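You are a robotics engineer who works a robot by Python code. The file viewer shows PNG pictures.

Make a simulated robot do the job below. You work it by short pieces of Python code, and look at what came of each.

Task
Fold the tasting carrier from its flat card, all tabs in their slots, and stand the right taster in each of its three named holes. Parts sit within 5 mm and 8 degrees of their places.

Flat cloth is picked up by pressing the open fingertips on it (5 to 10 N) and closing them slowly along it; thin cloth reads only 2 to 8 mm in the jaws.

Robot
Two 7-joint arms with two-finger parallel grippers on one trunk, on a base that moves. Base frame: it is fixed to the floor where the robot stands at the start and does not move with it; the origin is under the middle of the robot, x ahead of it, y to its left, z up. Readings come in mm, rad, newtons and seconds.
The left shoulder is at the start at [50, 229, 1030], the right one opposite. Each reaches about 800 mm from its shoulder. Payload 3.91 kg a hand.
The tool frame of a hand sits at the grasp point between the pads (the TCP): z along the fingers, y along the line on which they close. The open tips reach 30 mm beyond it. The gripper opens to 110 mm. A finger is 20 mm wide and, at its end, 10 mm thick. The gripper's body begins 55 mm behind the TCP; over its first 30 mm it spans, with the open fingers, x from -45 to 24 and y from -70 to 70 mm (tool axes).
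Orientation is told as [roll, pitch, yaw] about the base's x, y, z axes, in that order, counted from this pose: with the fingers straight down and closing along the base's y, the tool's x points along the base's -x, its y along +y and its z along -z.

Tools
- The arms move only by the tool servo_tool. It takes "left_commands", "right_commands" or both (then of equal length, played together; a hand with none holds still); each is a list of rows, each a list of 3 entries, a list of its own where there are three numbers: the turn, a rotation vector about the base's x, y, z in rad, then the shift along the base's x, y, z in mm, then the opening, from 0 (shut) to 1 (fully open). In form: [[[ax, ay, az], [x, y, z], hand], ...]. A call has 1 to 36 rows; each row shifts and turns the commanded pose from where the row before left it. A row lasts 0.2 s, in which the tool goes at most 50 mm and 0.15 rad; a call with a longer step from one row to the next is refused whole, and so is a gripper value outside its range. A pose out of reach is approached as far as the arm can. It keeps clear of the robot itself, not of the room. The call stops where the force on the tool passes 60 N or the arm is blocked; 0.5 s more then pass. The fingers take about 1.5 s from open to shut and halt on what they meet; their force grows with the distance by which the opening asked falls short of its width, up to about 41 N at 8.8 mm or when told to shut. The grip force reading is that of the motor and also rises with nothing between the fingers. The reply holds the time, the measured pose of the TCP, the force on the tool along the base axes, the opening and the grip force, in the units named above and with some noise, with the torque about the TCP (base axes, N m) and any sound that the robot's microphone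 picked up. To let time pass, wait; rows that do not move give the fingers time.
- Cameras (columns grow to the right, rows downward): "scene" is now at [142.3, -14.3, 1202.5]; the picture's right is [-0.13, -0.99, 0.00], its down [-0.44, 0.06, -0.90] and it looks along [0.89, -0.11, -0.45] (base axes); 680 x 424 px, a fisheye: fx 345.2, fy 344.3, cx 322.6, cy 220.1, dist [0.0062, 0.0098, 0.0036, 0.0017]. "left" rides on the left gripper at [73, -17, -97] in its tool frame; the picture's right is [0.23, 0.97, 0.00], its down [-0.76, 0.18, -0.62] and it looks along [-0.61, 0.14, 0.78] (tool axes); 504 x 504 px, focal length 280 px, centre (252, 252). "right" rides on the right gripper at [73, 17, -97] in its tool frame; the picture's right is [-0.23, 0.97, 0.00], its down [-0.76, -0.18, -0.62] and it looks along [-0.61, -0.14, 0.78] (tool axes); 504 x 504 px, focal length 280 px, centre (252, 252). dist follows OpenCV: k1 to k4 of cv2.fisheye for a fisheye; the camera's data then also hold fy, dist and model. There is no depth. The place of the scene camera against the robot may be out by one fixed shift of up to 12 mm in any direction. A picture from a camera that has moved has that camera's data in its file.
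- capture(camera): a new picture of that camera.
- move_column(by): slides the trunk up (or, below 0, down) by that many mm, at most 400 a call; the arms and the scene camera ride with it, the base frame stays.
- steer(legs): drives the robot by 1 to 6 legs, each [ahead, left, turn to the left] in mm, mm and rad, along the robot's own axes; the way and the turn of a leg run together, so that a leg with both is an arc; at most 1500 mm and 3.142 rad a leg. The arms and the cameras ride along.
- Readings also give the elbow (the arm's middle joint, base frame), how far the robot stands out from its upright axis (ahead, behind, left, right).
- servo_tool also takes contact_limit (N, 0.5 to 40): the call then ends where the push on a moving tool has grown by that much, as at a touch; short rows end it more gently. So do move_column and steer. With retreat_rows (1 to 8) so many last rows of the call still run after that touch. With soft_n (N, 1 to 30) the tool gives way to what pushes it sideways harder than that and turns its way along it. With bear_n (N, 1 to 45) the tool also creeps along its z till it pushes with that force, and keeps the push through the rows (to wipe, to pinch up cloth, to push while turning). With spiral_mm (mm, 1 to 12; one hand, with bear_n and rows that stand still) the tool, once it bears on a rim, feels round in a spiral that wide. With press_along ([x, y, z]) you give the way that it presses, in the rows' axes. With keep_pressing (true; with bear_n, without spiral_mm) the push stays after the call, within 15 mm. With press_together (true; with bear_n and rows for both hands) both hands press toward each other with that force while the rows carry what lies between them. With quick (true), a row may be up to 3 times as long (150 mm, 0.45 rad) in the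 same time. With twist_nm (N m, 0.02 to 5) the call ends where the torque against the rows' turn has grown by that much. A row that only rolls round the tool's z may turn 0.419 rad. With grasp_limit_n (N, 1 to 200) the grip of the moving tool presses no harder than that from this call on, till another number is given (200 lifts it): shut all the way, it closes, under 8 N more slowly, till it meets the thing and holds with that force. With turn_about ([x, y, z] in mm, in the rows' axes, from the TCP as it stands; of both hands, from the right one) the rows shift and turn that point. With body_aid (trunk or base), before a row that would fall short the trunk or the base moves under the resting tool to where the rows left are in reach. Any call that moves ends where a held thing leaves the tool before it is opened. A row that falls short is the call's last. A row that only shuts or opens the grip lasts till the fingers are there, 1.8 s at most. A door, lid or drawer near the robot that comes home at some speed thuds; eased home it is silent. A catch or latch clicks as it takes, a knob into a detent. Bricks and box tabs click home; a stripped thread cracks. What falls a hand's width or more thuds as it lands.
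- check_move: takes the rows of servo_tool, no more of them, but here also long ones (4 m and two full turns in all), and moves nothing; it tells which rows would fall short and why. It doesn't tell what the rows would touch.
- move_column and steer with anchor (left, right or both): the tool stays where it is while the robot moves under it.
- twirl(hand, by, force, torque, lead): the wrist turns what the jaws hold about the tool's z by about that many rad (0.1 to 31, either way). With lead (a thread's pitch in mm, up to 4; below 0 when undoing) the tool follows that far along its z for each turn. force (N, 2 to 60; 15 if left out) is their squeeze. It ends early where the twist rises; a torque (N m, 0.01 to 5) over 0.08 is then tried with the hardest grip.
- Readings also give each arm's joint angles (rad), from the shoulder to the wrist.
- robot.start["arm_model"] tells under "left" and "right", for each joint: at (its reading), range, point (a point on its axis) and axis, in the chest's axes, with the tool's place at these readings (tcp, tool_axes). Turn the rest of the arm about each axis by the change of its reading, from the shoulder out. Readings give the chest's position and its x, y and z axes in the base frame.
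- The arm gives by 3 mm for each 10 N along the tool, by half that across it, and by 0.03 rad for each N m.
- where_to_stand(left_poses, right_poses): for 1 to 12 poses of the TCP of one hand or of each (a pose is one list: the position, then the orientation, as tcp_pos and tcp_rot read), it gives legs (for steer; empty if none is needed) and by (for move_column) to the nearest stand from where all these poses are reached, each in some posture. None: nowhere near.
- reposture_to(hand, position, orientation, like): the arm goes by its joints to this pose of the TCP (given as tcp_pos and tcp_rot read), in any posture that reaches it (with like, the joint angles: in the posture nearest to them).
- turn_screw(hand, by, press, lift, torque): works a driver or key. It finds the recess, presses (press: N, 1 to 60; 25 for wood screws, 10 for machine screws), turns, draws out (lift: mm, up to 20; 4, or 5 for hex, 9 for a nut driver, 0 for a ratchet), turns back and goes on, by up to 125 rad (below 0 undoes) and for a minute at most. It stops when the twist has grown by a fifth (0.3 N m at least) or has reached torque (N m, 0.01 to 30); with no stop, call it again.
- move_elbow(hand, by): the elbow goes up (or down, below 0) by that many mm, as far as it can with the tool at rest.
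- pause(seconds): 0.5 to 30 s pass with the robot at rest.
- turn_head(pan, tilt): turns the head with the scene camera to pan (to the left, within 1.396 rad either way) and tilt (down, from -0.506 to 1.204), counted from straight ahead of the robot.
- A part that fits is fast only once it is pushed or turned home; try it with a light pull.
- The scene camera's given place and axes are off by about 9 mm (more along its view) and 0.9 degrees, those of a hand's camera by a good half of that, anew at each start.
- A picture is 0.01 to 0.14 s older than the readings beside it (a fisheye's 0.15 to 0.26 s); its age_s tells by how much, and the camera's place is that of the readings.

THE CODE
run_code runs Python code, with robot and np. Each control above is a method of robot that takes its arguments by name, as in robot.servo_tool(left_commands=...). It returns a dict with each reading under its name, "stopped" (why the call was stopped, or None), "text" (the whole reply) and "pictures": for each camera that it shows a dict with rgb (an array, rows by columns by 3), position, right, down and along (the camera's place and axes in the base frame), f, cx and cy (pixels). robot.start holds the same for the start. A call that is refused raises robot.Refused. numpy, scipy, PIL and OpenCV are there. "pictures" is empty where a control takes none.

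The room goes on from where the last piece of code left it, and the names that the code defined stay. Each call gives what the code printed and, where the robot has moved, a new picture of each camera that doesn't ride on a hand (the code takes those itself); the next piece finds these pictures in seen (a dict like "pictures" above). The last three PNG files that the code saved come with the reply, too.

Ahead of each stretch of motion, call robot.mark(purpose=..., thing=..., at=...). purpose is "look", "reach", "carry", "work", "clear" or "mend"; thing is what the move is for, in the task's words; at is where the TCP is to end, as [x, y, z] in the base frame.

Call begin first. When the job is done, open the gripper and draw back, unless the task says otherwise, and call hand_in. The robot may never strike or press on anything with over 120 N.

Request:
begin()

```text
The code runs in /workdir/runs/start0.
clock: 0.0
left_tcp_pos: [398.6, 121.3, 1187.6]
left_tcp_rot: [0.0, -0.001, 0.002]
left_contact_force: [0.6, 0.5, -0.3]
left_wrist_torque: [0.02, -0.02, 0.01]
left_opening: 110.1
left_grasp_force: 0.0
left_joint angles: [2.381, 0.438, -1.611, 1.333, -0.887, 2.011, -2.103]
left_elbow: [250.7, 344.5, 1238.9]
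right_tcp_pos: [358.8, -211.4, 1176.0]
right_tcp_rot: [-0.001, -0.002, 0.0]
right_contact_force: [1.0, 0.1, 0.0]
right_wrist_torque: [0.0, 0.0, -0.03]
right_opening: 109.9
right_grasp_force: 0.1
right_joint angles: [2.517, 0.733, -1.74, 1.587, -0.831, 2.011, -2.176]
right_elbow: [198.5, -420.4, 1225.7]
trunk travel left (down, up): [-250.0, 253.0]
robot x, y, heading: [1.2, -0.2, -0.003]
stands out: [445.0, 295.0, 406.0, 489.0]
chest position: [-0.3, -0.3, 1030.5]
chest axes: [[1.0, 0.0, 0.0], [0.0, 1.0, 0.0], [0.0, 0.0, 1.0]]
head pan, tilt: [-0.126, 0.463]
at 0 s; pictures: scene
```

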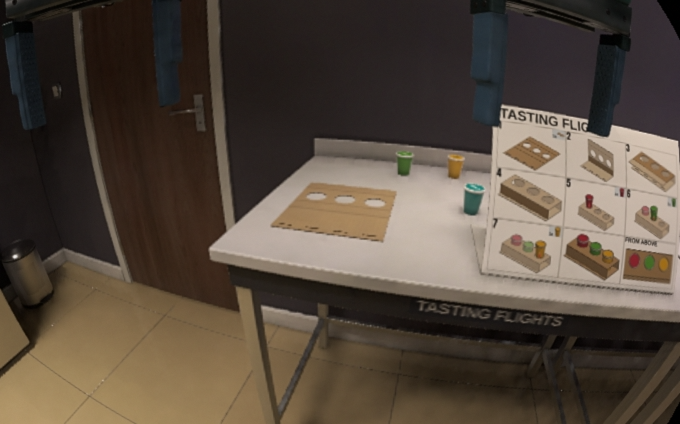

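```python
import cv2, json
from PIL import Image
s=robot.start
print(s.keys())
for k,v in s.items():
    if k not in('pictures',): print(k, v if k!='text' else '')
p=s['pictures']['scene']
print({k:v for k,v in p.items() if k!='rgb'})
im=Image.fromarray(p['rgb'])
im.crop((460,90,680,310)).resize((1100,1100),Image.LANCZOS).save('a.png')
im.crop((250,130,510,260)).resize((1300,650),Image.LANCZOS).save('b.png')
```

```text
dict_keys(['stopped', 'text', 'clock', 'left_tcp_pos', 'left_tcp_rot', 'left_contact_force', 'left_wrist_torque', 'left_opening', 'left_grasp_force', 'left_joint angles', 'left_elbow', 'right_tcp_pos', 'right_tcp_rot', 'right_contact_force', 'right_wrist_torque', 'right_opening', 'right_grasp_force', 'right_joint angles', 'right_elbow', 'trunk travel left (down, up)', 'robot x, y, heading', 'stands out', 'chest position', 'chest axes', 'head pan, tilt', 'pictures', 'arm_model'])
stopped None
text 
clock 0.0
left_tcp_pos [398.6, 121.3, 1187.6]
left_tcp_rot [0.0, -0.001, 0.002]
left_contact_force [0.6, 0.5, -0.3]
left_wrist_torque [0.02, -0.02, 0.01]
left_opening 110.1
left_grasp_force 0.0
left_joint angles [2.381, 0.438, -1.611, 1.333, -0.887, 2.011, -2.103]
left_elbow [250.7, 344.5, 1238.9]
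right_tcp_pos [358.8, -211.4, 1176.0]
right_tcp_rot [-0.001, -0.002, 0.0]
right_contact_force [1.0, 0.1, 0.0]
right_wrist_torque [0.0, 0.0, -0.03]
right_opening 109.9
right_grasp_force 0.1
right_joint angles [2.517, 0.733, -1.74, 1.587, -0.831, 2.011, -2.176]
right_elbow [198.5, -420.4, 1225.7]
trunk travel left (down, up) [-250.0, 253.0]
robot x, y, heading [1.2, -0.2, -0.003]
stands out [445.0, 295.0, 406.0, 489.0]
chest position [-0.3, -0.3, 1030.5]
chest axes [[1.0, 0.0, 0.0], [0.0, 1.0, 0.0], [0.0, 0.0, 1.0]]
head pan, tilt [-0.126, 0.463]
arm_model {'left': {'at': [2.38045, 0.43878, -1.61111, 1.33343, -0.88733, 2.00992, -2.10277], 'range': [[-1.15192, 2.96706], [-0.40143, 2.56563], [-2.56563, 2.56563], [0.03491, 2.51327], [-2.86234, 2.86234], [-2.00713, 2.00713], [-3.00197, 3.00197]], 'point': [[50.0, 164.6, 0.0], [50.0, 229.0, 0.0], [108.1, 268.5, 61.0], [250.0, 342.6, 208.8], [304.8, 280.3, 261.1], [398.6, 121.3, 347.9], [398.6, 121.3, 292.9]], 'axis': [[0.0, -1.0, 0.0], [-0.724, 0.0, 0.6897], [-0.6244, -0.4248, -0.6555], [0.7116, 0.0365, -0.7016], [-0.4598, 0.7793, -0.4258], [0.8613, 0.5081, 0.0], [-0.0003, 0.0006, 1.0]], 'slides': [False, False, False, False, False, False, False], 'tcp': [398.6, 121.2, 157.9], 'tool_axes': [[-1.0, -0.001, -0.0003], [-0.001, 1.0, -0.0006], [0.0003, -0.0006, -1.0]]}, 'right': {'at': [2.51642, 0.73217, -1.74044, 1.58703, -0.83095, 2.00992, -2.17677], 'range': [[-1.15192, 2.96706], [-0.40143, 2.56563], [-2.56563, 2.56563], [0.03491, 2.51327], [-2.86234, 2.86234], [-2.00713, 2.00713], [-3.00197, 3.00197]], 'point': [[50.0, -164.6, 0.0], [50.0, -229.0, 0.0], [90.5, -291.2, 56.1], [195.4, -421.6, 195.7], [253.7, -363.3, 248.7], [358.8, -211.6, 335.6], [358.8, -211.5, 280.6]], 'axis': [[0.0, -1.0, 0.0], [0.8109, 0.0, -0.5852], [0.4352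, -0.6685, 0.6031], [-0.7332, 0.1255, 0.6683], [0.5153, 0.7438, 0.4257], [-0.822, 0.5695, -0.0001], [0.0004, 0.0004, -1.0]], 'slides': [False, False, False, False, False, False, False], 'tcp': [358.9, -211.5, 145.6], 'tool_axes': [[-1.0, -0.0001, -0.0004], [-0.0001, 1.0, 0.0004], [0.0004, 0.0004, -1.0]]}}
{'position': array([ 142.3,  -14.3, 1202.5]), 'right': array([-0.1256, -0.9921,  0.    ]), 'down': array([-0.4426,  0.056 , -0.895 ]), 'along': array([ 0.8879, -0.1124, -0.4461]), 'f': 345.2, 'cx': 322.6, 'cy': 220.1, 'fy': 344.3, 'dist': array([0.0062, 0.0098, 0.0036, 0.0017]), 'model': 'fisheye', 'age_s': 0.2}
at 0 s; pictures: a.png, b.png
```

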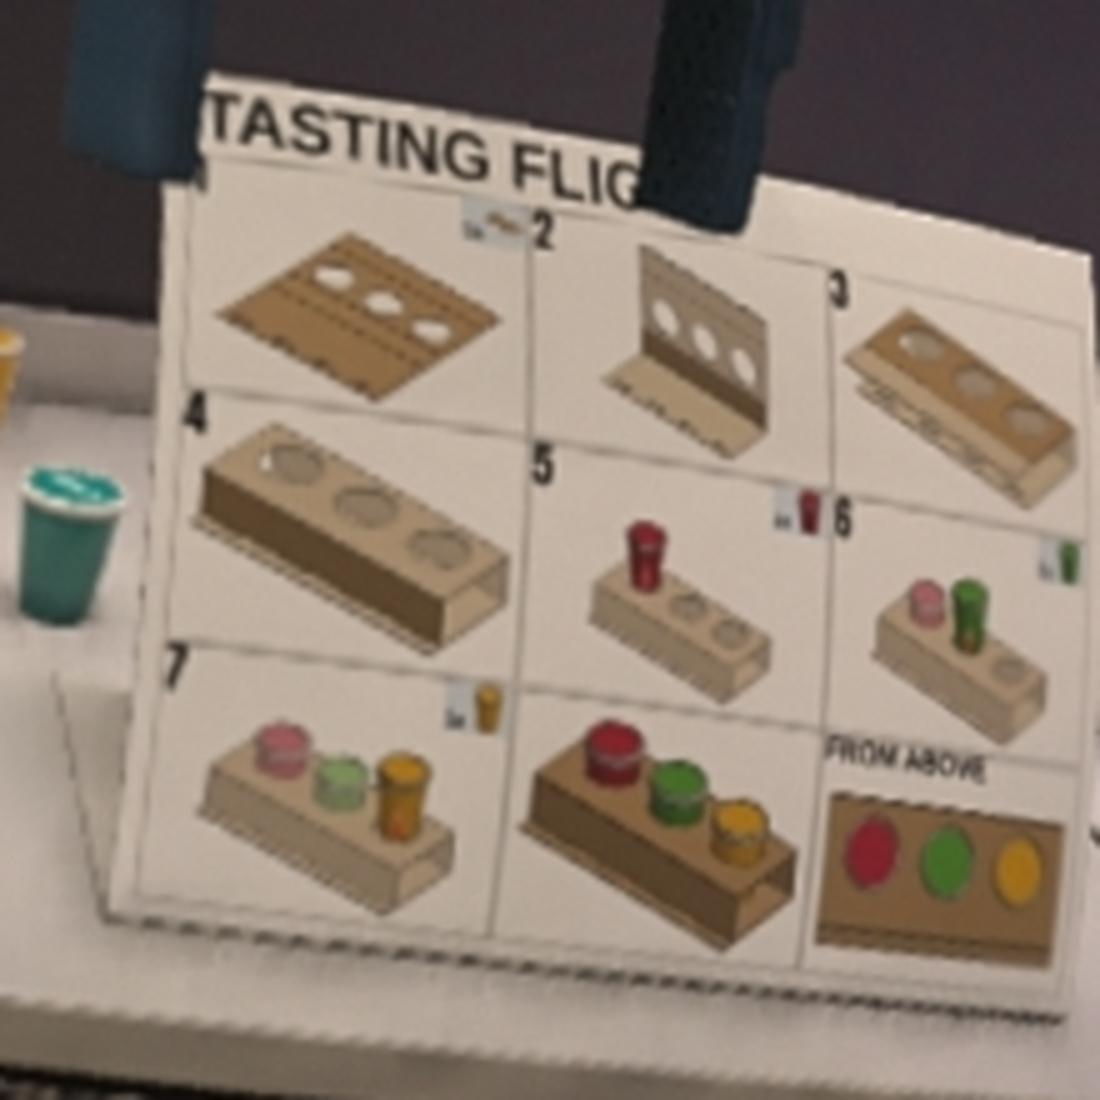

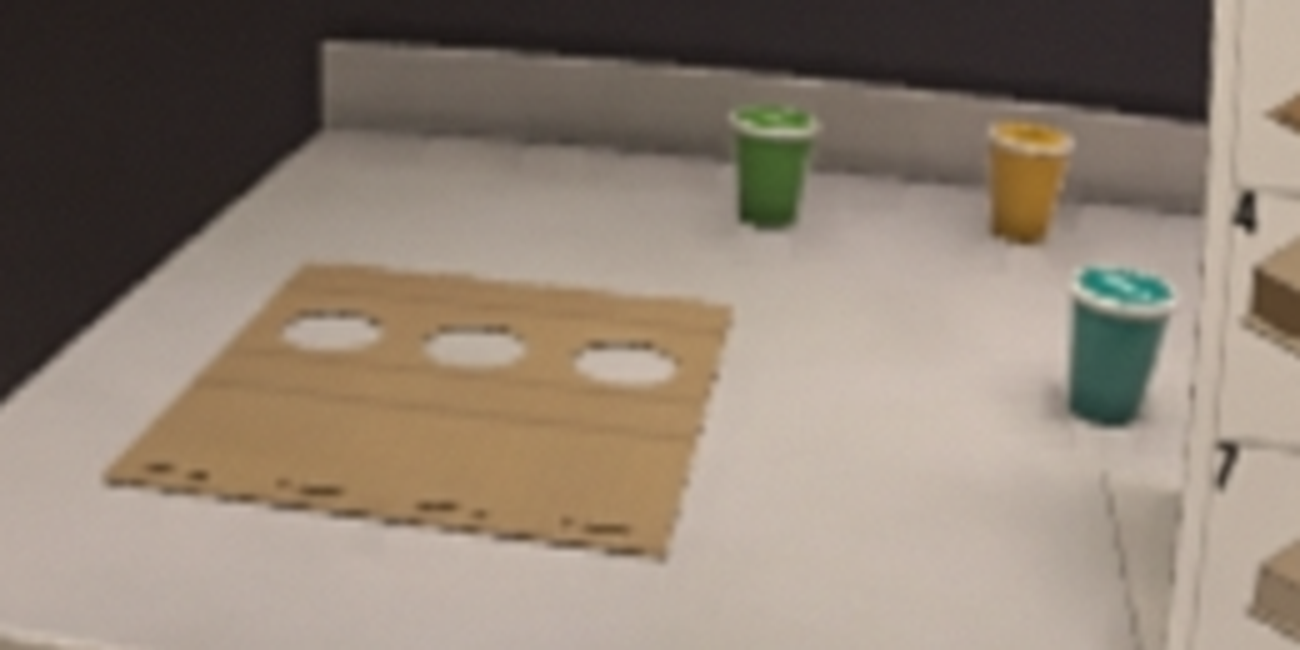

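```python
def cap(c):
    r=robot.capture(camera=c)
    return r['pictures'][c]
L=cap('left');R=cap('right')
for p in (L,R): print({k:v for k,v in p.items() if k!='rgb'})
Image.fromarray(np.hstack([L['rgb'],R['rgb']])).resize((2016,1008),Image.LANCZOS).save('a.png')
ims=[cap('scene')['rgb'].astype(float) for i in range(8)]
S0=cap('scene')
avg=np.mean(ims,0).astype(np.uint8)
Image.fromarray(avg).resize((2040,1272),Image.LANCZOS).save('b.png')
```

```text
{'position': array([ 326.8,  103.4, 1285.1]), 'right': array([-0.228 ,  0.9736, -0.001 ]), 'down': array([0.7614, 0.1789, 0.6231]), 'along': array([ 0.6068,  0.1413, -0.7821]), 'f': 280.1, 'cx': 252.0, 'cy': 252.0, 'age_s': 0.036}
{'position': array([ 286.5, -194.4, 1272.6]), 'right': array([0.2275, 0.9738, 0.001 ]), 'down': array([ 0.7608, -0.1784,  0.624 ]), 'along': array([ 0.6078, -0.1412, -0.7814]), 'f': 280.1, 'cx': 252.0, 'cy': 252.0, 'age_s': 0.045}
at 0 s; pictures: none, as the robot has not moved
```

View /workdir/runs/start0/a.png

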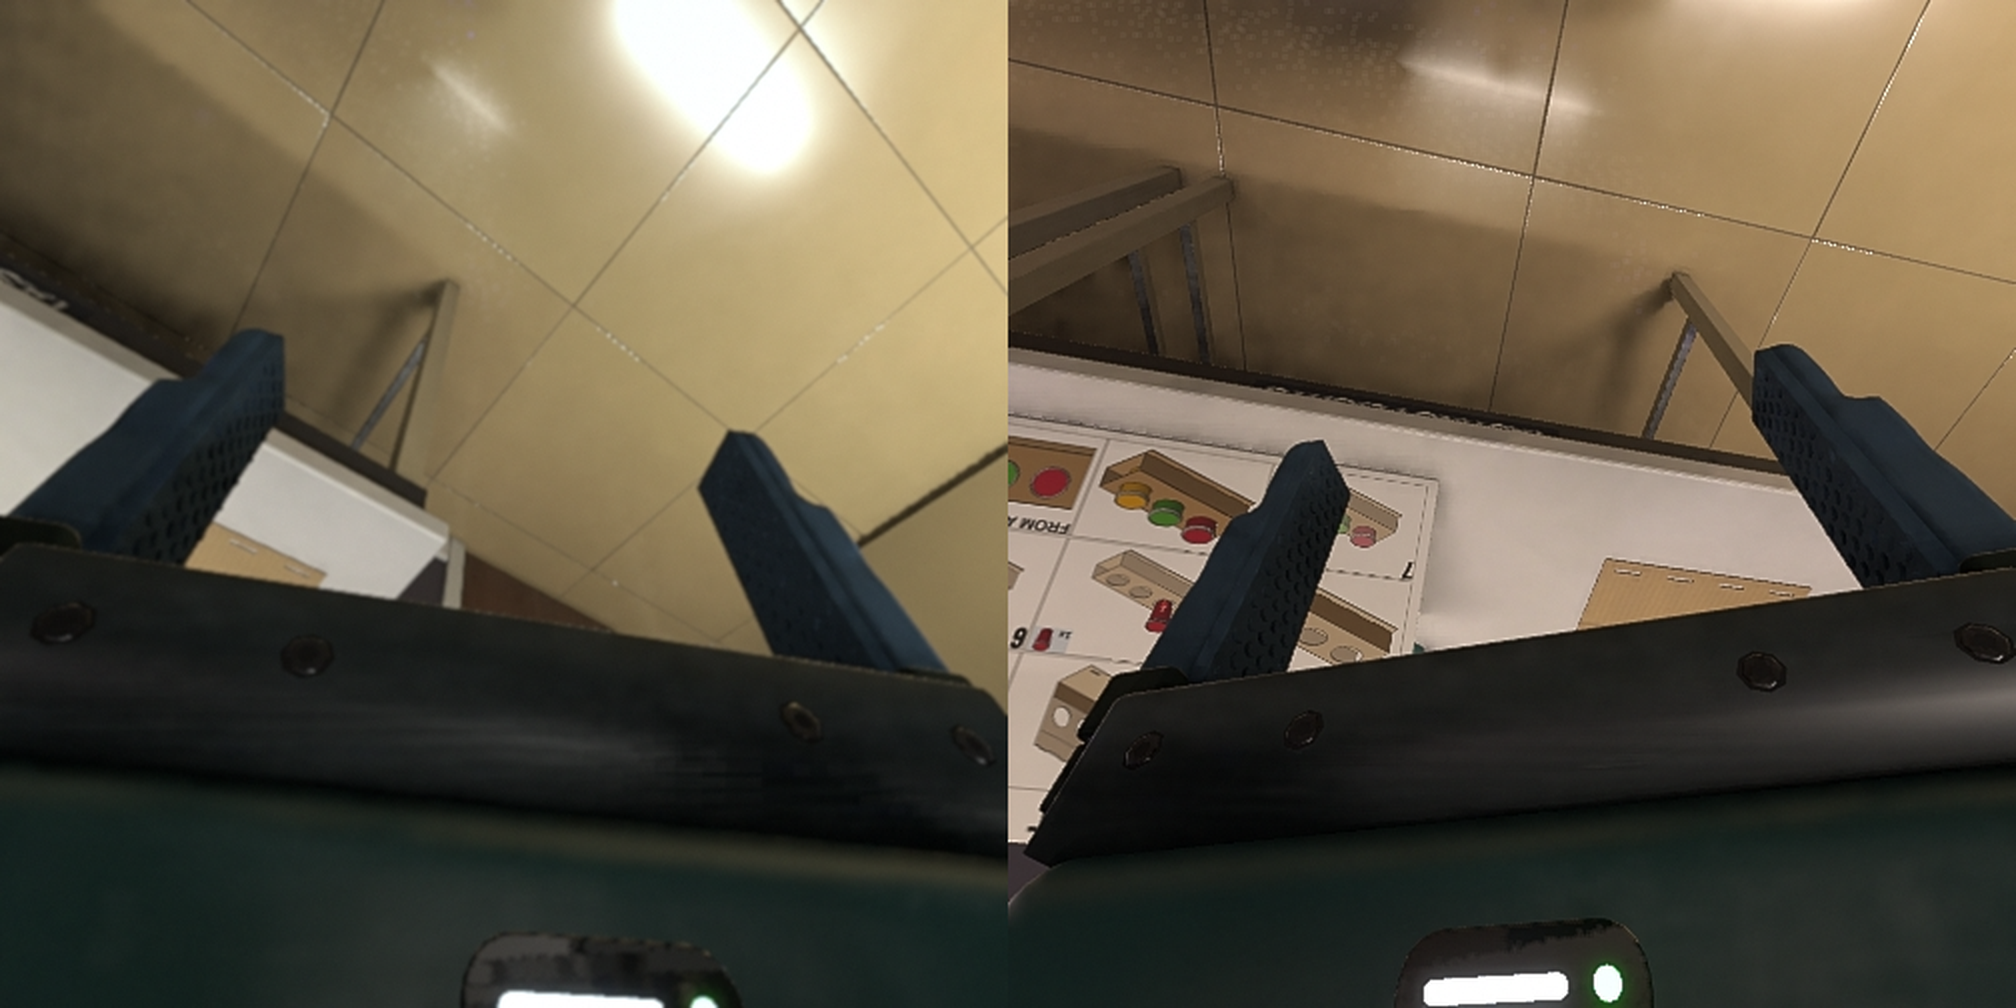

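View /workdir/runs/start0/b.png

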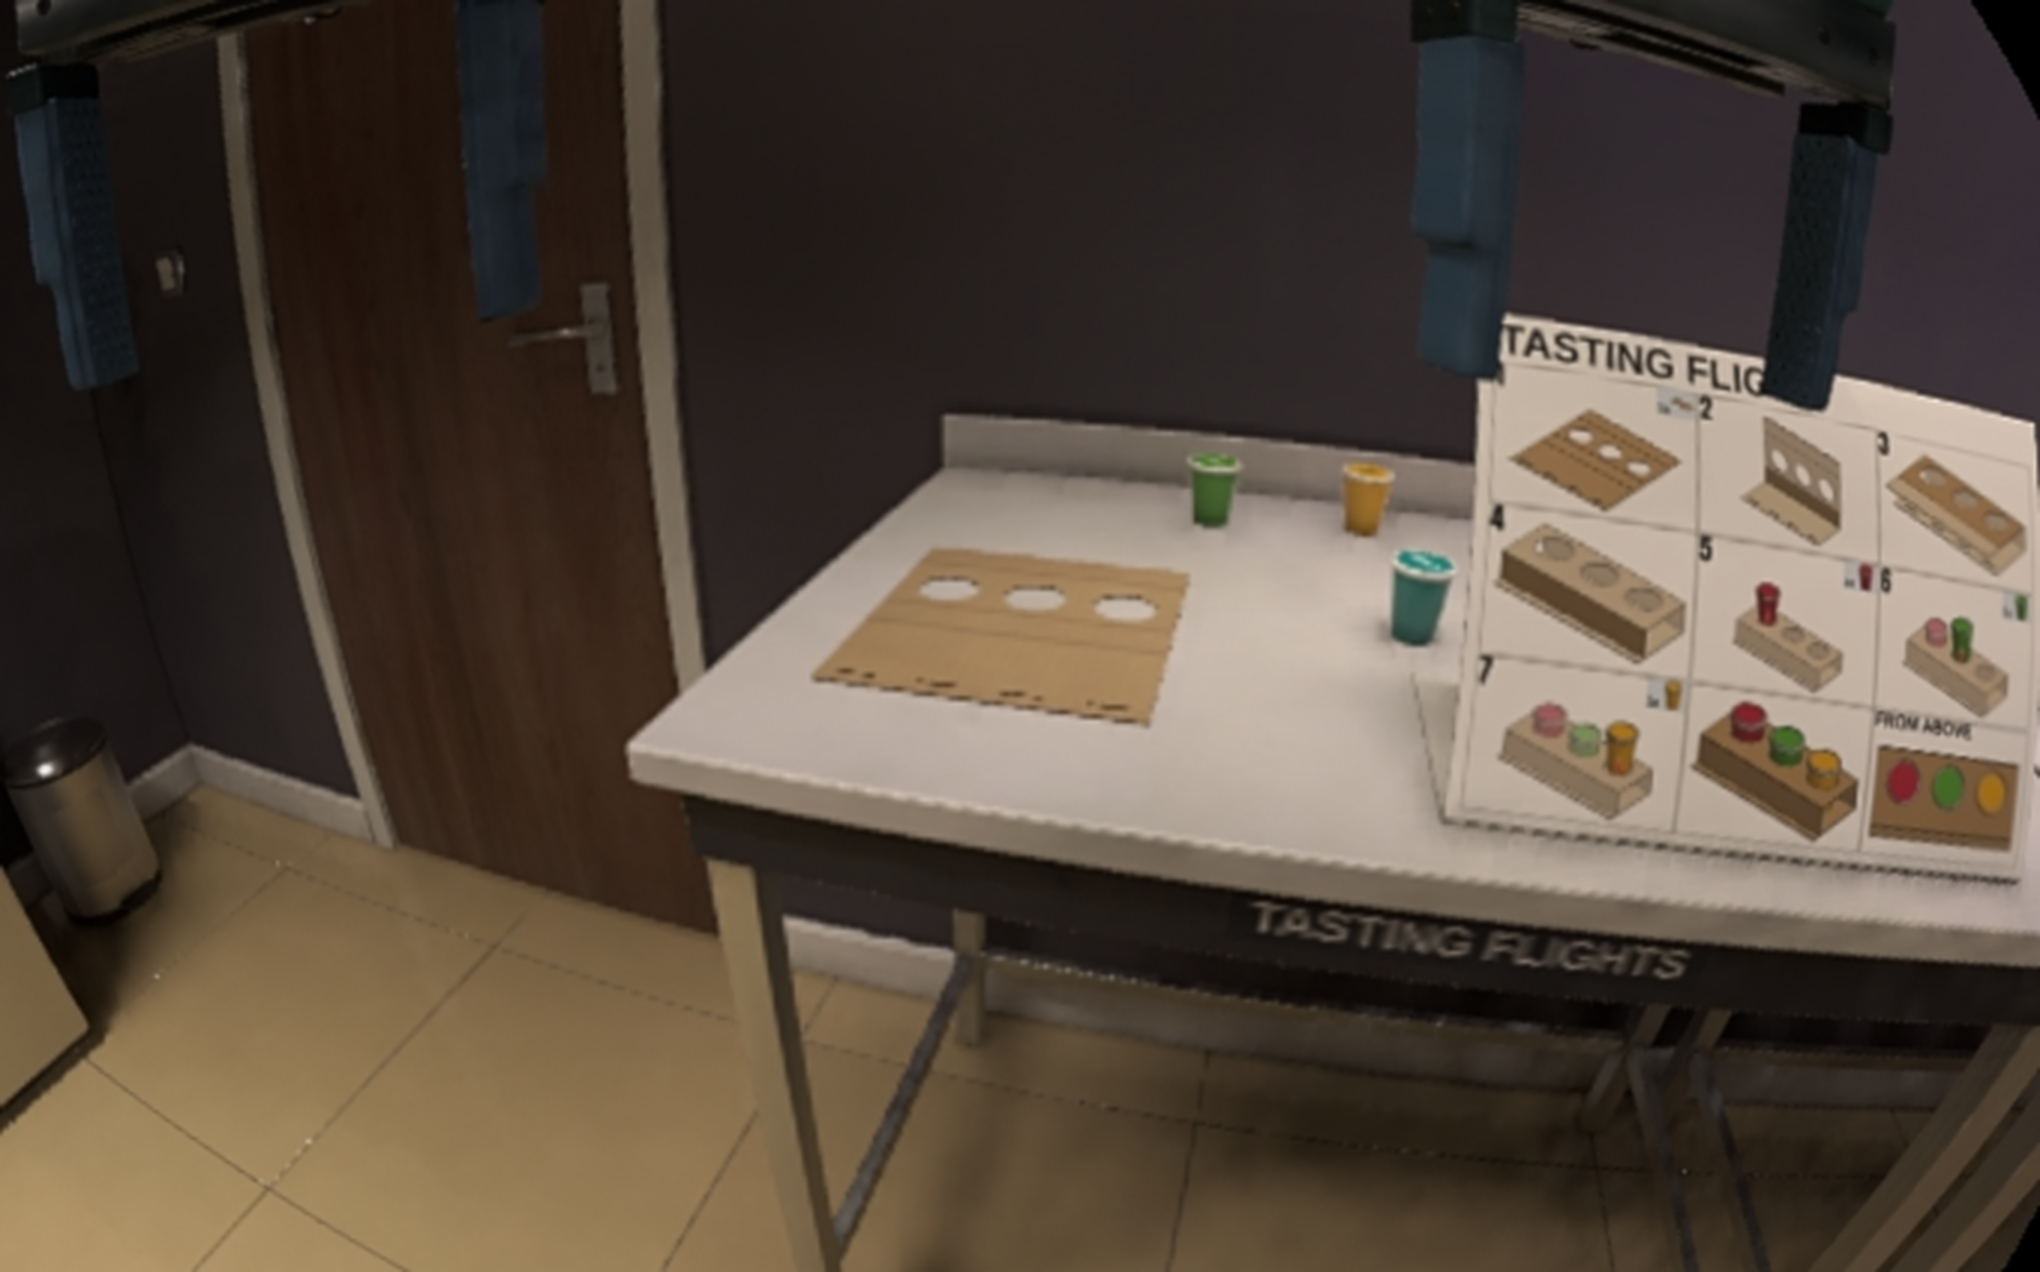

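```python
from scipy.spatial.transform import Rotation as Rot
from scipy.optimize import least_squares
np.set_printoptions(precision=2,suppress=True,linewidth=160)
def ray(p,u,v):
    if p.get('model')=='fisheye':
        K=np.array([[p['f'],0,p['cx']],[0,p['fy'],p['cy']],[0,0,1.]])
        x,y=cv2.fisheye.undistortPoints(np.array([[[u,v]]],float),K,np.array(p['dist'],float))[0,0]
    else:
        x=(u-p['cx'])/p['f'];y=(v-p['cy'])/p['f']
    d=p['along']+x*p['right']+y*p['down']
    return np.array(p['position'],float),d/np.linalg.norm(d)
def proj(p,P):
    P=np.atleast_2d(np.array(P,float))-p['position']
    x=P@p['right'];y=P@p['down'];z=P@p['along']
    if p.get('model')=='fisheye':
        r=np.hypot(x,y);th=np.arctan2(r,z);k=p['dist']
        td=th*(1+k[0]*th**2+k[1]*th**4+k[2]*th**6+k[3]*th**8)
        return np.c_[p['cx']+p['f']*td*x/np.maximum(r,1e-9),p['cy']+p['fy']*td*y/np.maximum(r,1e-9)]
    return np.c_[p['cx']+p['f']*x/z,p['cy']+p['f']*y/z]
def onz(p,u,v,z):
    o,d=ray(p,u,v);return o+d*(z-o[2])/d[2]
def tri(obs):
    A=np.zeros((3,3));b=np.zeros(3);rs=[ray(*o) for o in obs]
    for o,d in rs:
        M=np.eye(3)-np.outer(d,d);A+=M;b+=M@o
    X=np.linalg.solve(A,b)
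    return X,[round(float(np.linalg.norm(np.cross(X-o,d))),1) for o,d in rs]
_n=[0]
def save(img,tag='p'):
    _n[0]+=1
    fn=f'{tag}{_n[0]}.png'
    (img if isinstance(img,Image.Image) else Image.fromarray(img)).save(fn);return fn
print(tri([(S0,383.3,241.3),(R,298.5,279.5)]))
print(tri([(S0,271,226),(R,401,293),(L,163.5,286)]))
print(tri([(S0,209,248.3),(L,224,262.5)]))
for z in (850,870,900):
    print(z)
    for n,(u,v) in dict(nr=(1150,724),nl=(813,678),fl=(933,549),fr=(1190,574),green=(1212,520),orange=(1363,528),teal=(1414,635),tabNL=(627,745),tabFL=(945,468),tabN=(2000,935),boardL=(1447,822),boardR=(2020,882)).items():
        print(n,onz(S0,u/3-.33,v/3-.33,z))
```

```text
(array([ 671.38, -193.54,  886.64]), [1.1, 1.1])
(array([784.59,  14.49, 867.77]), [4.8, 3.5, 3.5])
(array([670.51, 126.42, 891.69]), [3.8, 3.8])
850
nr [ 732.19 -214.47  850.  ]
nl [830.73  15.45 850.  ]
fl [1093.99  -99.37  850.  ]
fr [1000.47 -332.16  850.  ]
green [1153.42 -409.01  850.  ]
orange [1118.61 -578.58  850.  ]
teal [ 846.22 -489.05  850.  ]
tabNL [746.39 142.96 850.  ]
tabFL [1384.17 -141.65  850.  ]
tabN [ 366.07 -713.99  850.  ]
boardL [ 585.18 -368.43  850.  ]
boardR [ 400.4  -799.89  850.  ]
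870
nr [ 698.73 -203.12  870.  ]
nl [791.67  13.77 870.  ]
fl [1039.99  -94.55  870.  ]
fr [ 951.78 -314.13  870.  ]
green [1096.05 -386.61  870.  ]
orange [1063.21 -546.56  870.  ]
teal [ 806.29 -462.11  870.  ]
tabNL [712.12 134.04 870.  ]
tabFL [1313.71 -134.42  870.  ]
tabN [ 353.37 -674.29  870.  ]
boardL [ 560.05 -348.34  870.  ]
boardR [ 385.75 -755.32  870.  ]
900
nr [ 648.52 -186.08  900.  ]
nl [733.08  11.23 900.  ]
fl [959.   -87.31 900.  ]
fr [ 878.74 -287.08  900.  ]
green [1010.   -353.02  900.  ]
orange [ 980.12 -498.54  900.  ]
teal [ 746.38 -421.71  900.  ]
tabNL [660.71 120.65 900.  ]
tabFL [1208.02 -123.59  900.  ]
tabN [ 334.33 -614.74  900.  ]
boardL [ 522.36 -318.2   900.  ]
boardR [ 363.79 -688.46  900.  ]
at 0 s; pictures: none, as the robot has not moved
```

```python
AM=robot.start['arm_model']
def fk(side,q,full=False):
    m=AM[side];Rr=np.eye(3);t=np.zeros(3);pts=[];axs=[]
    for i in range(7):
        a=np.array(m['axis'][i],float);a/=np.linalg.norm(a);p=np.array(m['point'][i],float)
        pts.append(Rr@p+t);axs.append(Rr@a)
        Ri=Rot.from_rotvec(a*(q[i]-m['at'][i])).as_matrix()
        t=Rr@(p-Ri@p)+t;Rr=Rr@Ri
    P=Rr@np.array(m['tcp'])+t;T=Rr@np.array(m['tool_axes']).T
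    return (P,T,np.array(pts),np.array(axs)) if full else (P,T)
def ik(side,P,T,q0,w=0.02,iters=60):
    rg=np.array(AM[side]['range']);q=np.array(q0,float);mid=rg.mean(1);half=(rg[:,1]-rg[:,0])/2
    for it in range(iters):
        p,t,pts,axs=fk(side,q,True)
        e=np.r_[(P-p)/300,Rot.from_matrix(T@t.T).as_rotvec()]
        J=np.vstack([np.cross(axs,p-pts).T/300,axs.T])
        Ji=J.T@np.linalg.inv(J@J.T+1e-3*np.eye(6))
        g=-((q-mid)/half)**5*w*5
        dq=Ji@e+(np.eye(7)-np.linalg.pinv(J)@J)@g
        dq*=min(1,0.3/max(1e-9,abs(dq).max()))
        q=np.clip(q+dq,rg[:,0]+.02,rg[:,1]-.02)
        if np.linalg.norm(e)<1e-3 and it>8:break
    p,t=fk(side,q)
    return q,np.linalg.norm(P-p),np.linalg.norm(Rot.from_matrix(T@t.T).as_rotvec())
R0=np.diag([-1.,1,-1])
def rpy2R(r): return Rot.from_euler('xyz',r).as_matrix()@R0
def R2rpy(T): return Rot.from_matrix(T@R0.T).as_euler('xyz')
# table frame
ZT=882
def topview(p,O,U,N,z,ur,nr,s=2,img=None):
    uu,nn=np.meshgrid(np.arange(ur[0],ur[1],1/s),np.arange(nr[1],nr[0],-1/s))
    P=O[None,:]+uu.reshape(-1,1)*U+nn.reshape(-1,1)*N;P[:,2]=z
    m=proj(p,P).reshape(uu.shape+(2,)).astype(np.float32)
    return cv2.remap(p['rgb'] if img is None else img,m[...,0],m[...,1],cv2.INTER_CUBIC)
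O=onz(S0,627/3-.33,745/3-.33,ZT);B=onz(S0,2000/3-.33,935/3-.33,ZT);Cc=onz(S0,945/3-.33,468/3-.33,ZT)
U=(B-O)/np.linalg.norm(B-O);N=np.cross([0,0,1],U)
print(O,U,N,np.degrees(np.arctan2(N[1],N[0])),(Cc-O)@U,(Cc-O)@N)
tv=topview(S0,O,U,N,ZT,(-50,700),(-50,700),1.6,avg)
save(tv)
# board top corner: same u as bottom-left corner
b0=onz(S0,1447/3,822/3,ZT);print('board bl',(b0-O)@U,(b0-O)@N)
o,d=ray(S0,1505/3,315/3);k=((b0-o)@U)/(d@U);X=o+k*d;print('board top',(X-O)@U,(X-O)@N,X[2])
```

```text
[691.55 128.68 882.  ] [-0.41 -0.91  0.  ] [ 0.91 -0.41  0.  ] -23.932469918659027 1.2928068388734593 634.9939693059677
board bl 484.9542146875477 53.75013258791773
board top 484.9542146875476 154.17770656819542 1150.347643801622
at 0 s; pictures: p1.png
```

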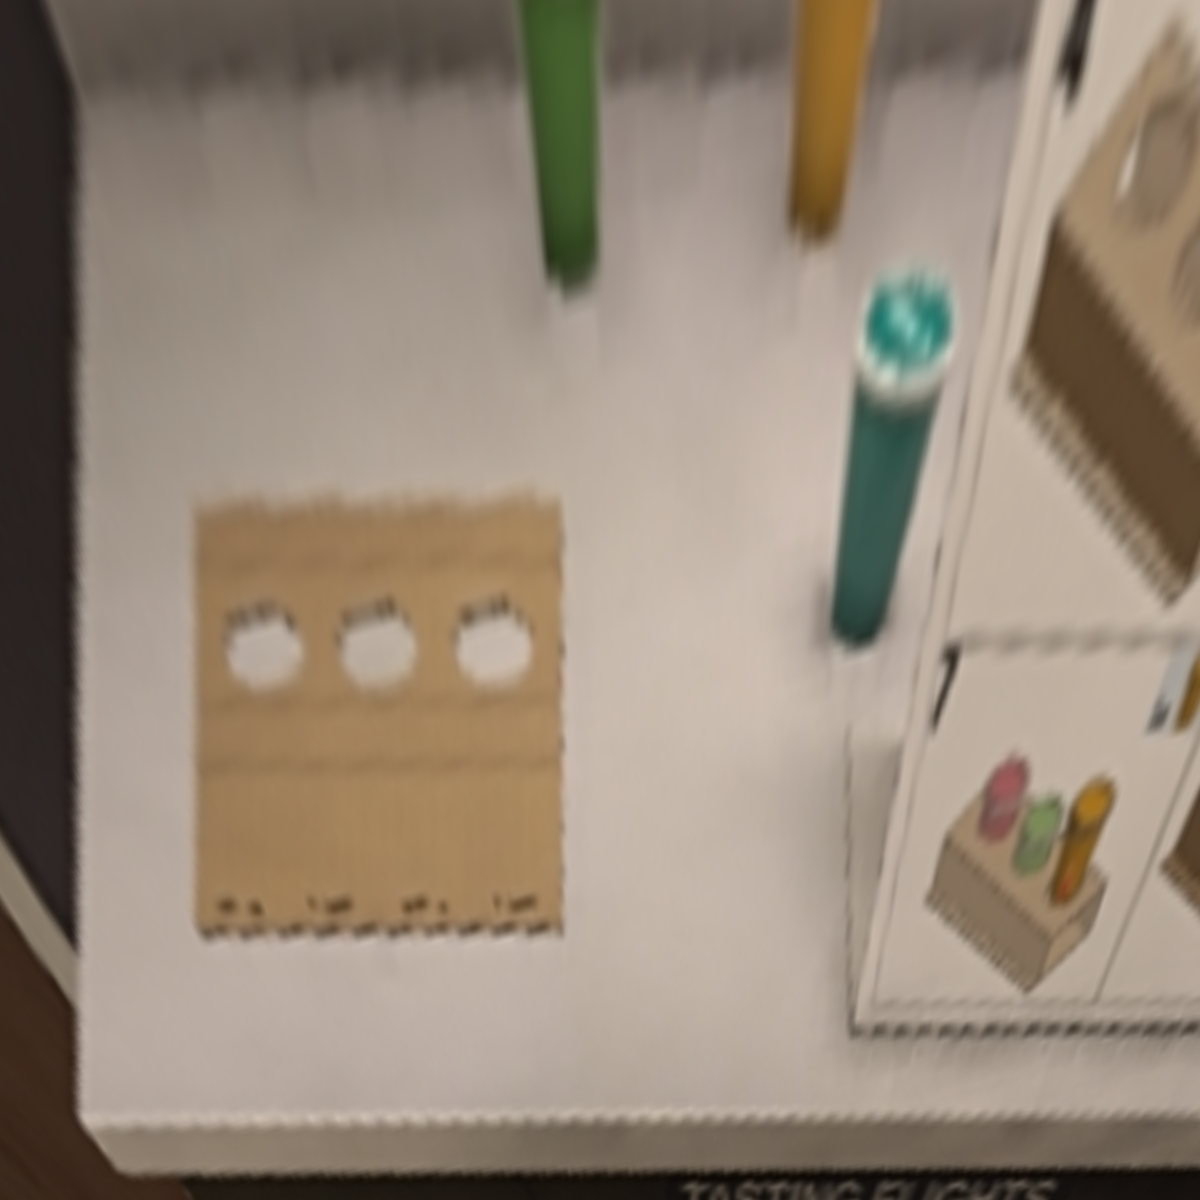

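```python
def axes(z,x):
    z=np.array(z,float);z/=np.linalg.norm(z);x=np.array(x,float);x-=z*(x@z);x/=np.linalg.norm(x)
    return np.c_[x,np.cross(z,x),z]
def Ru(a): return Rot.from_rotvec([a,0,0]).as_matrix()
def chain(t1,t2,t3,n1=222,a=39,b=89,g=19):
    t=np.radians(np.cumsum([t1,t2,t3]))
    return n1+a*np.cos(t[0])+b*np.cos(t[1])+g*np.cos(t[2]), a*np.sin(t[0])+b*np.sin(t[1])+g*np.sin(t[2]), t[2]
path=[(0,0,0),(10,15,5),(30,20,8),(60,20,10),(90,20,10),(90,50,10),(90,75,15),(90,75,50),(90,75,90),(90,90,90)]
def tochest(st,P,T):
    u,n,h,zc=st;f=np.array([np.sin(h),np.cos(h),0]);l=np.array([-np.cos(h),np.sin(h),0]);M=np.array([f,l,[0,0,1]])
    return M@(np.array(P)-[u,n,zc]),M@T
rng=np.random.default_rng(0)
def marg(side,q):
    rg=np.array(AM[side]['range']);return np.minimum(q-rg[:,0],rg[:,1]-q).min()
def test_left(st,sx,verbose=False):
    best=None
    rg=np.array(AM['left']['range'])
    for k in range(5):
        q=np.array(AM['left']['at']) if k==0 else rng.uniform(rg[:,0],rg[:,1])*0.6+0.4*rg.mean(1)
        qs=[];err=0
        for a in path:
            n,z,th=chain(*a);T=Ru(th)@axes([1,0,0],[0,sx,0])
            P,Tc=tochest(st,[-35,n,ZT+z],T)
            q,e,er=ik('left',P,Tc,q,iters=40);qs.append(q);err=max(err,e+er*300)
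            if err>5:break
        if err<=5:
            m=min(marg('left',q) for q in qs)
            if best is None or m>best[0]:best=(m,np.array(qs))
    return best
import time;t0=time.time()
for st in [(30,-240,0,1030),(0,-240,0.25,1030),(-80,-220,0.4,1030),(-150,-170,0.6,1030),(100,-230,0,1030)]:
    for sx in (-1,1):
        b=test_left(st,sx)
        print(st,sx,None if b is None else (round(b[0],2),b[1][0],b[1][-1]))
print(time.time()-t0)
```

```text
(30, -240, 0, 1030) -1 (np.float64(0.34), array([ 1.54,  0.36, -2.22,  0.79,  0.63,  1.29,  2.65]), array([ 0.63,  0.98, -0.89,  2.06, -0.59,  0.68, -1.44]))
(30, -240, 0, 1030) 1 None
(0, -240, 0.25, 1030) -1 None
(0, -240, 0.25, 1030) 1 None
(-80, -220, 0.4, 1030) -1 None
(-80, -220, 0.4, 1030) 1 None
(-150, -170, 0.6, 1030) -1 None
(-150, -170, 0.6, 1030) 1 None
(100, -230, 0, 1030) -1 None
(100, -230, 0, 1030) 1 None
3.5751593112945557
at 0 s; pictures: none, as the robot has not moved
```

```python
def dense(path,step=12):
    out=[np.array(path[0],float)]
    for a,b in zip(path[:-1],path[1:]):
        a=np.array(a,float);b=np.array(b,float);k=int(np.ceil(max(abs(b-a).max(),abs((b-a).sum()))/step))
        out+=[a+(b-a)*(i+1)/k for i in range(k)]
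    return out
dp=dense(path,20)
def test_left(st,sx,ns=8):
    best=None
    rg=np.array(AM['left']['range'])
    for k in range(ns):
        q=rng.uniform(rg[:,0],rg[:,1])*0.6+0.4*rg.mean(1);q[6]=2.5
        qs=[];err=0
        for i,a in enumerate(dp):
            n,z,th=chain(*a);T=Ru(th)@axes([1,0,0],[0,sx,0])
            P,Tc=tochest(st,[-35,n,ZT+z],T)
            q,e,er=ik('left',P,Tc,q,iters=60 if i==0 else 20);qs.append(q);err=max(err,e+er*300)
            if err>5:break
        if err<=5:
            m=min(marg('left',q) for q in qs)
            if best is None or m>best[0]:best=(m,np.array(qs))
            if k>2:break
    return best
def multi(side,st,P,T,ns=6):
    rg=np.array(AM[side]['range']);best=None
    for k in range(ns):
        q=np.array(AM[side]['at']) if k==0 else rng.uniform(rg[:,0],rg[:,1])*0.6+0.4*rg.mean(1)
        Pc,Tc=tochest(st,P,T);q,e,er=ik(side,Pc,Tc,q)
        if e+er*300<3 and (best is None or marg(side,q)>best[0]):best=(round(marg(side,q),2),q)
    return best
t0=time.time()
al=np.radians(35)
for st in [(30,-240,0,1030),(30,-240,0.2,1030),(0,-230,0.25,1030),(-60,-220,0.35,1030),(100,-230,0,1030),(100,-230,0.15,1030)]:
    for sx in (-1,1):
        b=test_left(st,sx)
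        print(st,sx,None if b is None else (round(b[0],2),b[1][0],b[1][-1]))
    for psi in (0,0.4):
      for u in (301,200):
        Tr=axes([-np.cos(al)*np.cos(psi),np.cos(al)*np.sin(psi),-np.sin(al)],[0,0,1])
        print('   right',psi,u,multi('right',st,[u+18,180,ZT+25],Tr))
print(time.time()-t0)
```

```text
(30, -240, 0, 1030) -1 (np.float64(0.24), array([ 1.43,  0.41, -1.9 ,  0.79,  0.32,  1.23,  2.76]), array([ 0.49,  0.89, -0.7 ,  2.06, -0.77,  0.76, -1.3 ]))
(30, -240, 0, 1030) 1 (np.float64(0.1), array([ 1.46,  0.41, -1.96,  0.79, -2.76, -1.24,  2.74]), array([ 1.63,  1.02, -2.09,  2.06, -2.7 , -0.64, -2.33]))
   right 0 301 (np.float64(0.72), array([ 1.38,  1.37, -1.39,  1.72, -0.68,  1.28, -1.37]))
   right 0 200 (np.float64(0.6), array([ 1.17,  1.2 , -1.14,  1.9 ,  2.26, -1.11,  2.08]))
   right 0.4 301 (np.float64(0.54), array([ 0.17,  1.11,  0.1 ,  1.97, -1.23,  1.29, -0.77]))
   right 0.4 200 (np.float64(0.37), array([ 2.  ,  1.34, -2.1 ,  2.15, -0.95,  0.59, -0.74]))
(30, -240, 0.2, 1030) -1 (np.float64(0.1), array([ 1.19,  0.82, -1.41,  1.13, -0.07,  1.07,  2.9 ]), array([ 0.36,  1.31, -0.73,  2.21, -0.21,  0.58, -1.81]))
(30, -240, 0.2, 1030) 1 None
   right 0 301 (np.float64(0.65), array([ 1.78,  1.  , -1.92,  1.54, -0.47,  1.23, -1.53]))
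   right 0 200 (np.float64(0.8), array([ 1.25,  0.85, -1.17,  1.71, -0.95,  1.21, -1.06]))
   right 0.4 301 (np.float64(0.7), array([ 0.94,  1.09, -0.81,  1.81, -1.1 ,  1.13, -0.86]))
   right 0.4 200 (np.float64(0.54), array([ 1.27,  1.01, -1.26,  1.98, -1.21,  0.84, -0.6 ]))
(0, -230, 0.25, 1030) -1 (np.float64(0.09), array([ 1.12,  0.88, -1.32,  1.26, -0.11,  0.96,  2.92]), array([ 0.17,  1.26, -0.55,  2.29, -0.36,  0.48, -1.7 ]))
(0, -230, 0.25, 1030) 1 None
   right 0 301 (np.float64(0.65), array([ 1.77,  0.96, -1.91,  1.45, -0.46,  1.31, -1.58]))
   right 0 200 (np.float64(0.65), array([ 1.79,  0.86, -1.92,  1.66, -0.47,  1.04, -1.43]))
   right 0.4 301 (np.float64(0.6), array([ 1.85,  1.14, -1.97,  1.74, -0.57,  0.9 , -1.26]))
   right 0.4 200 (np.float64(0.58), array([ 0.83,  0.82, -0.65,  1.93, -1.41,  1.21, -0.6 ]))
(-60, -220, 0.35, 1030) -1 None
(-60, -220, 0.35, 1030) 1 None
   right 0 301 (np.float64(0.51), array([ 1.73,  0.83, -1.9 ,  1.19, -0.43,  1.49, -1.71]))
   right 0 200 (np.float64(0.67), array([ 1.75,  0.79, -1.89,  1.49, -0.44,  1.22, -1.54]))
   right 0.4 301 (np.float64(0.67), array([ 1.09,  0.97, -0.92,  1.51,  2.14, -1.34,  2.04]))
   right 0.4 200 (np.float64(0.6), array([ 1.83,  0.96, -1.96,  1.77, -0.56,  0.79, -1.21]))
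(100, -230, 0, 1030) -1 (np.float64(0.32), array([ 1.52,  0.51, -2.13,  0.81,  0.49,  1.37,  2.69]), array([ 0.6 ,  1.21, -0.89,  2.05, -0.31,  0.83, -1.68]))
(100, -230, 0, 1030) 1 None
   right 0 301 (np.float64(0.62), array([ 0.68,  1.13, -0.51,  1.89, -1.03,  1.34, -1.  ]))
   right 0 200 (np.float64(0.51), array([ 0.65,  0.71, -0.39,  2.  ,  1.73, -1.46,  2.48]))
   right 0.4 301 (np.float64(0.37), array([-0.55,  1.83,  0.38,  2.14,  2.48, -0.56,  2.1 ]))
   right 0.4 200 (np.float64(0.27), array([-0.73,  2.21,  0.52,  2.24, -0.41,  0.17, -1.05]))
(100, -230, 0.15, 1030) -1 (np.float64(0.08), array([ 1.17,  0.85, -1.36,  1.06, -0.11,  1.23,  2.92]), array([ 0.77,  1.51, -1.22,  2.15,  0.06,  0.8 , -2.06]))
(100, -230, 0.15, 1030) 1 None
   right 0 301 (np.float64(0.62), array([ 1.82,  1.03, -1.94,  1.76, -0.51,  1.02, -1.39]))
   right 0 200 (np.float64(0.65), array([ 1.7 ,  0.85, -1.78,  1.86, -0.68,  0.82, -1.12]))
   right 0.4 301 (np.float64(0.49), array([ 1.61,  1.2 , -1.66,  2.02, -0.95,  0.72, -0.81]))
   right 0.4 200 (np.float64(0.4), array([ 0.76,  0.68, -0.63,  2.11, -1.71,  1.21, -0.28]))
14.267484903335571
at 0 s; pictures: none, as the robot has not moved
```

```python
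def tf(P): P=np.array(P,float)-O; return np.array([P@U,P@N,P[2]+O[2]])
print('leg foot',tf(onz(R,(1675-1008)/2,277/2,0)),tf(onz(L,450/2,285/2,0)))
goal=O+80*U-240*N;th=np.arctan2(N[1],N[0])+0.003
V=np.array([[np.sin(th)/th,-(1-np.cos(th))/th],[(1-np.cos(th))/th,np.sin(th)/th]])
leg=np.linalg.solve(V,goal[:2]-[1.2,-0.2]);print(goal,leg,th)
robot.mark(purpose='reach',thing='flat card of the tasting carrier',at=[float(v) for v in O+290*U+120*N+[0,0,294]])
r=robot.steer(legs=[[float(leg[0]),float(leg[1]),float(th)]]);print(r['text'])
robot.mark(purpose='look',thing='flat card and tasters',at=[float(v) for v in r['right_tcp_pos']])
r=robot.turn_head(pan=-0.3,tilt=0.72);print(r['text'])
```

```text
leg foot [35.79 65.19  0.  ] [28.52 67.53  0.  ]
[439.74 152.92 882.  ] [400.48 241.85] -0.4147003982150995
clock: 2.9
left_tcp_pos: [846.1, 95.0, 1187.9]
left_tcp_rot: [0.001, -0.001, -0.425]
left_contact_force: [-0.3, -0.3, 0.8]
left_wrist_torque: [0.03, 0.02, 0.0]
left_opening: 110.1
left_grasp_force: 0.0
left_joint angles: [2.381, 0.438, -1.611, 1.333, -0.887, 2.011, -2.103]
left_elbow: [801.5, 361.5, 1242.3]
right_tcp_pos: [672.5, -189.7, 1175.9]
right_tcp_rot: [0.0, 0.0, -0.427]
right_contact_force: [-0.8, -0.7, 0.9]
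right_wrist_torque: [-0.01, 0.02, -0.01]
right_opening: 109.9
right_grasp_force: 0.0
right_joint angles: [2.517, 0.731, -1.74, 1.587, -0.831, 2.011, -2.176]
right_elbow: [438.0, -314.3, 1225.6]
trunk travel left (down, up): [-250.0, 253.0]
robot x, y, heading: [433.3, 150.6, -0.424]
stands out: [445.0, 295.0, 406.0, 489.0]
chest position: [432.8, 151.1, 1029.1]
chest axes: [[0.9104, -0.4138, 0.0002], [0.4138, 0.9104, 0.0001], [-0.0003, 0.0, 1.0]]
head pan, tilt: [-0.126, 0.463]
clock: 4.0
left_tcp_pos: [846.8, 94.7, 1187.6]
left_tcp_rot: [0.001, -0.001, -0.425]
left_contact_force: [-0.1, -0.3, -0.1]
left_wrist_torque: [-0.01, 0.01, 0.02]
left_opening: 110.1
left_grasp_force: 0.0
left_joint angles: [2.381, 0.438, -1.611, 1.333, -0.887, 2.011, -2.103]
left_elbow: [803.9, 357.7, 1240.9]
right_tcp_pos: [672.7, -190.6, 1176.2]
right_tcp_rot: [0.0, 0.0, -0.427]
right_contact_force: [0.0, 0.3, -0.6]
right_wrist_torque: [0.0, 0.01, 0.02]
right_opening: 109.9
right_grasp_force: 0.1
right_joint angles: [2.517, 0.733, -1.74, 1.587, -0.831, 2.011, -2.176]
right_elbow: [437.4, -314.5, 1226.6]
trunk travel left (down, up): [-250.0, 253.0]
robot x, y, heading: [431.9, 150.9, -0.424]
stands out: [445.0, 295.0, 406.0, 489.0]
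chest position: [434.3, 151.8, 1029.9]
chest axes: [[0.9103, -0.4139, 0.0], [0.4139, 0.9103, 0.0], [0.0, 0.0, 1.0]]
head pan, tilt: [-0.3, 0.721]
at 4 s; pictures: scene
```

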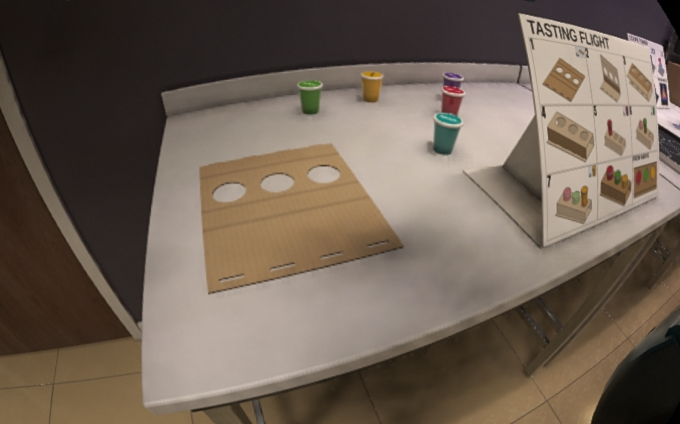

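```python
def capavg(c,n=6):
    ps=[cap(c) for i in range(n)];p=dict(ps[-1]);p['rgb']=np.mean([q['rgb'].astype(float) for q in ps],0).round().astype(np.uint8)
    for k in('position','right','down','along'):p[k]=np.mean([q[k] for q in ps],0)
    return p
def crop(p,box,s):
    im=Image.fromarray(p['rgb']).crop(box);return im.resize((int(im.width*s),int(im.height*s)),Image.BICUBIC)
S1=capavg('scene',10);L1=capavg('left');R1=capavg('right')
print({k:v for k,v in S1.items() if k!='rgb'})
save(crop(S1,(130,60,490,310),5))
save(Image.fromarray(np.hstack([L1['rgb'],R1['rgb']])).resize((2016,1008),Image.BICUBIC))
save(topview(S1,O,U,N,ZT,(-50,750),(-50,700),1.6))
```

```text
{'position': array([ 537. ,   70.5, 1174.4]), 'right': array([-0.66, -0.75,  0.  ]), 'down': array([-0.49,  0.44, -0.75]), 'along': array([ 0.56, -0.5 , -0.66]), 'f': 345.2, 'cx': 322.6, 'cy': 220.1, 'fy': 344.3, 'dist': array([0.01, 0.01, 0.  , 0.  ]), 'model': 'fisheye', 'age_s': 0.211}
at 4 s; pictures: p2.png, p4.png
```

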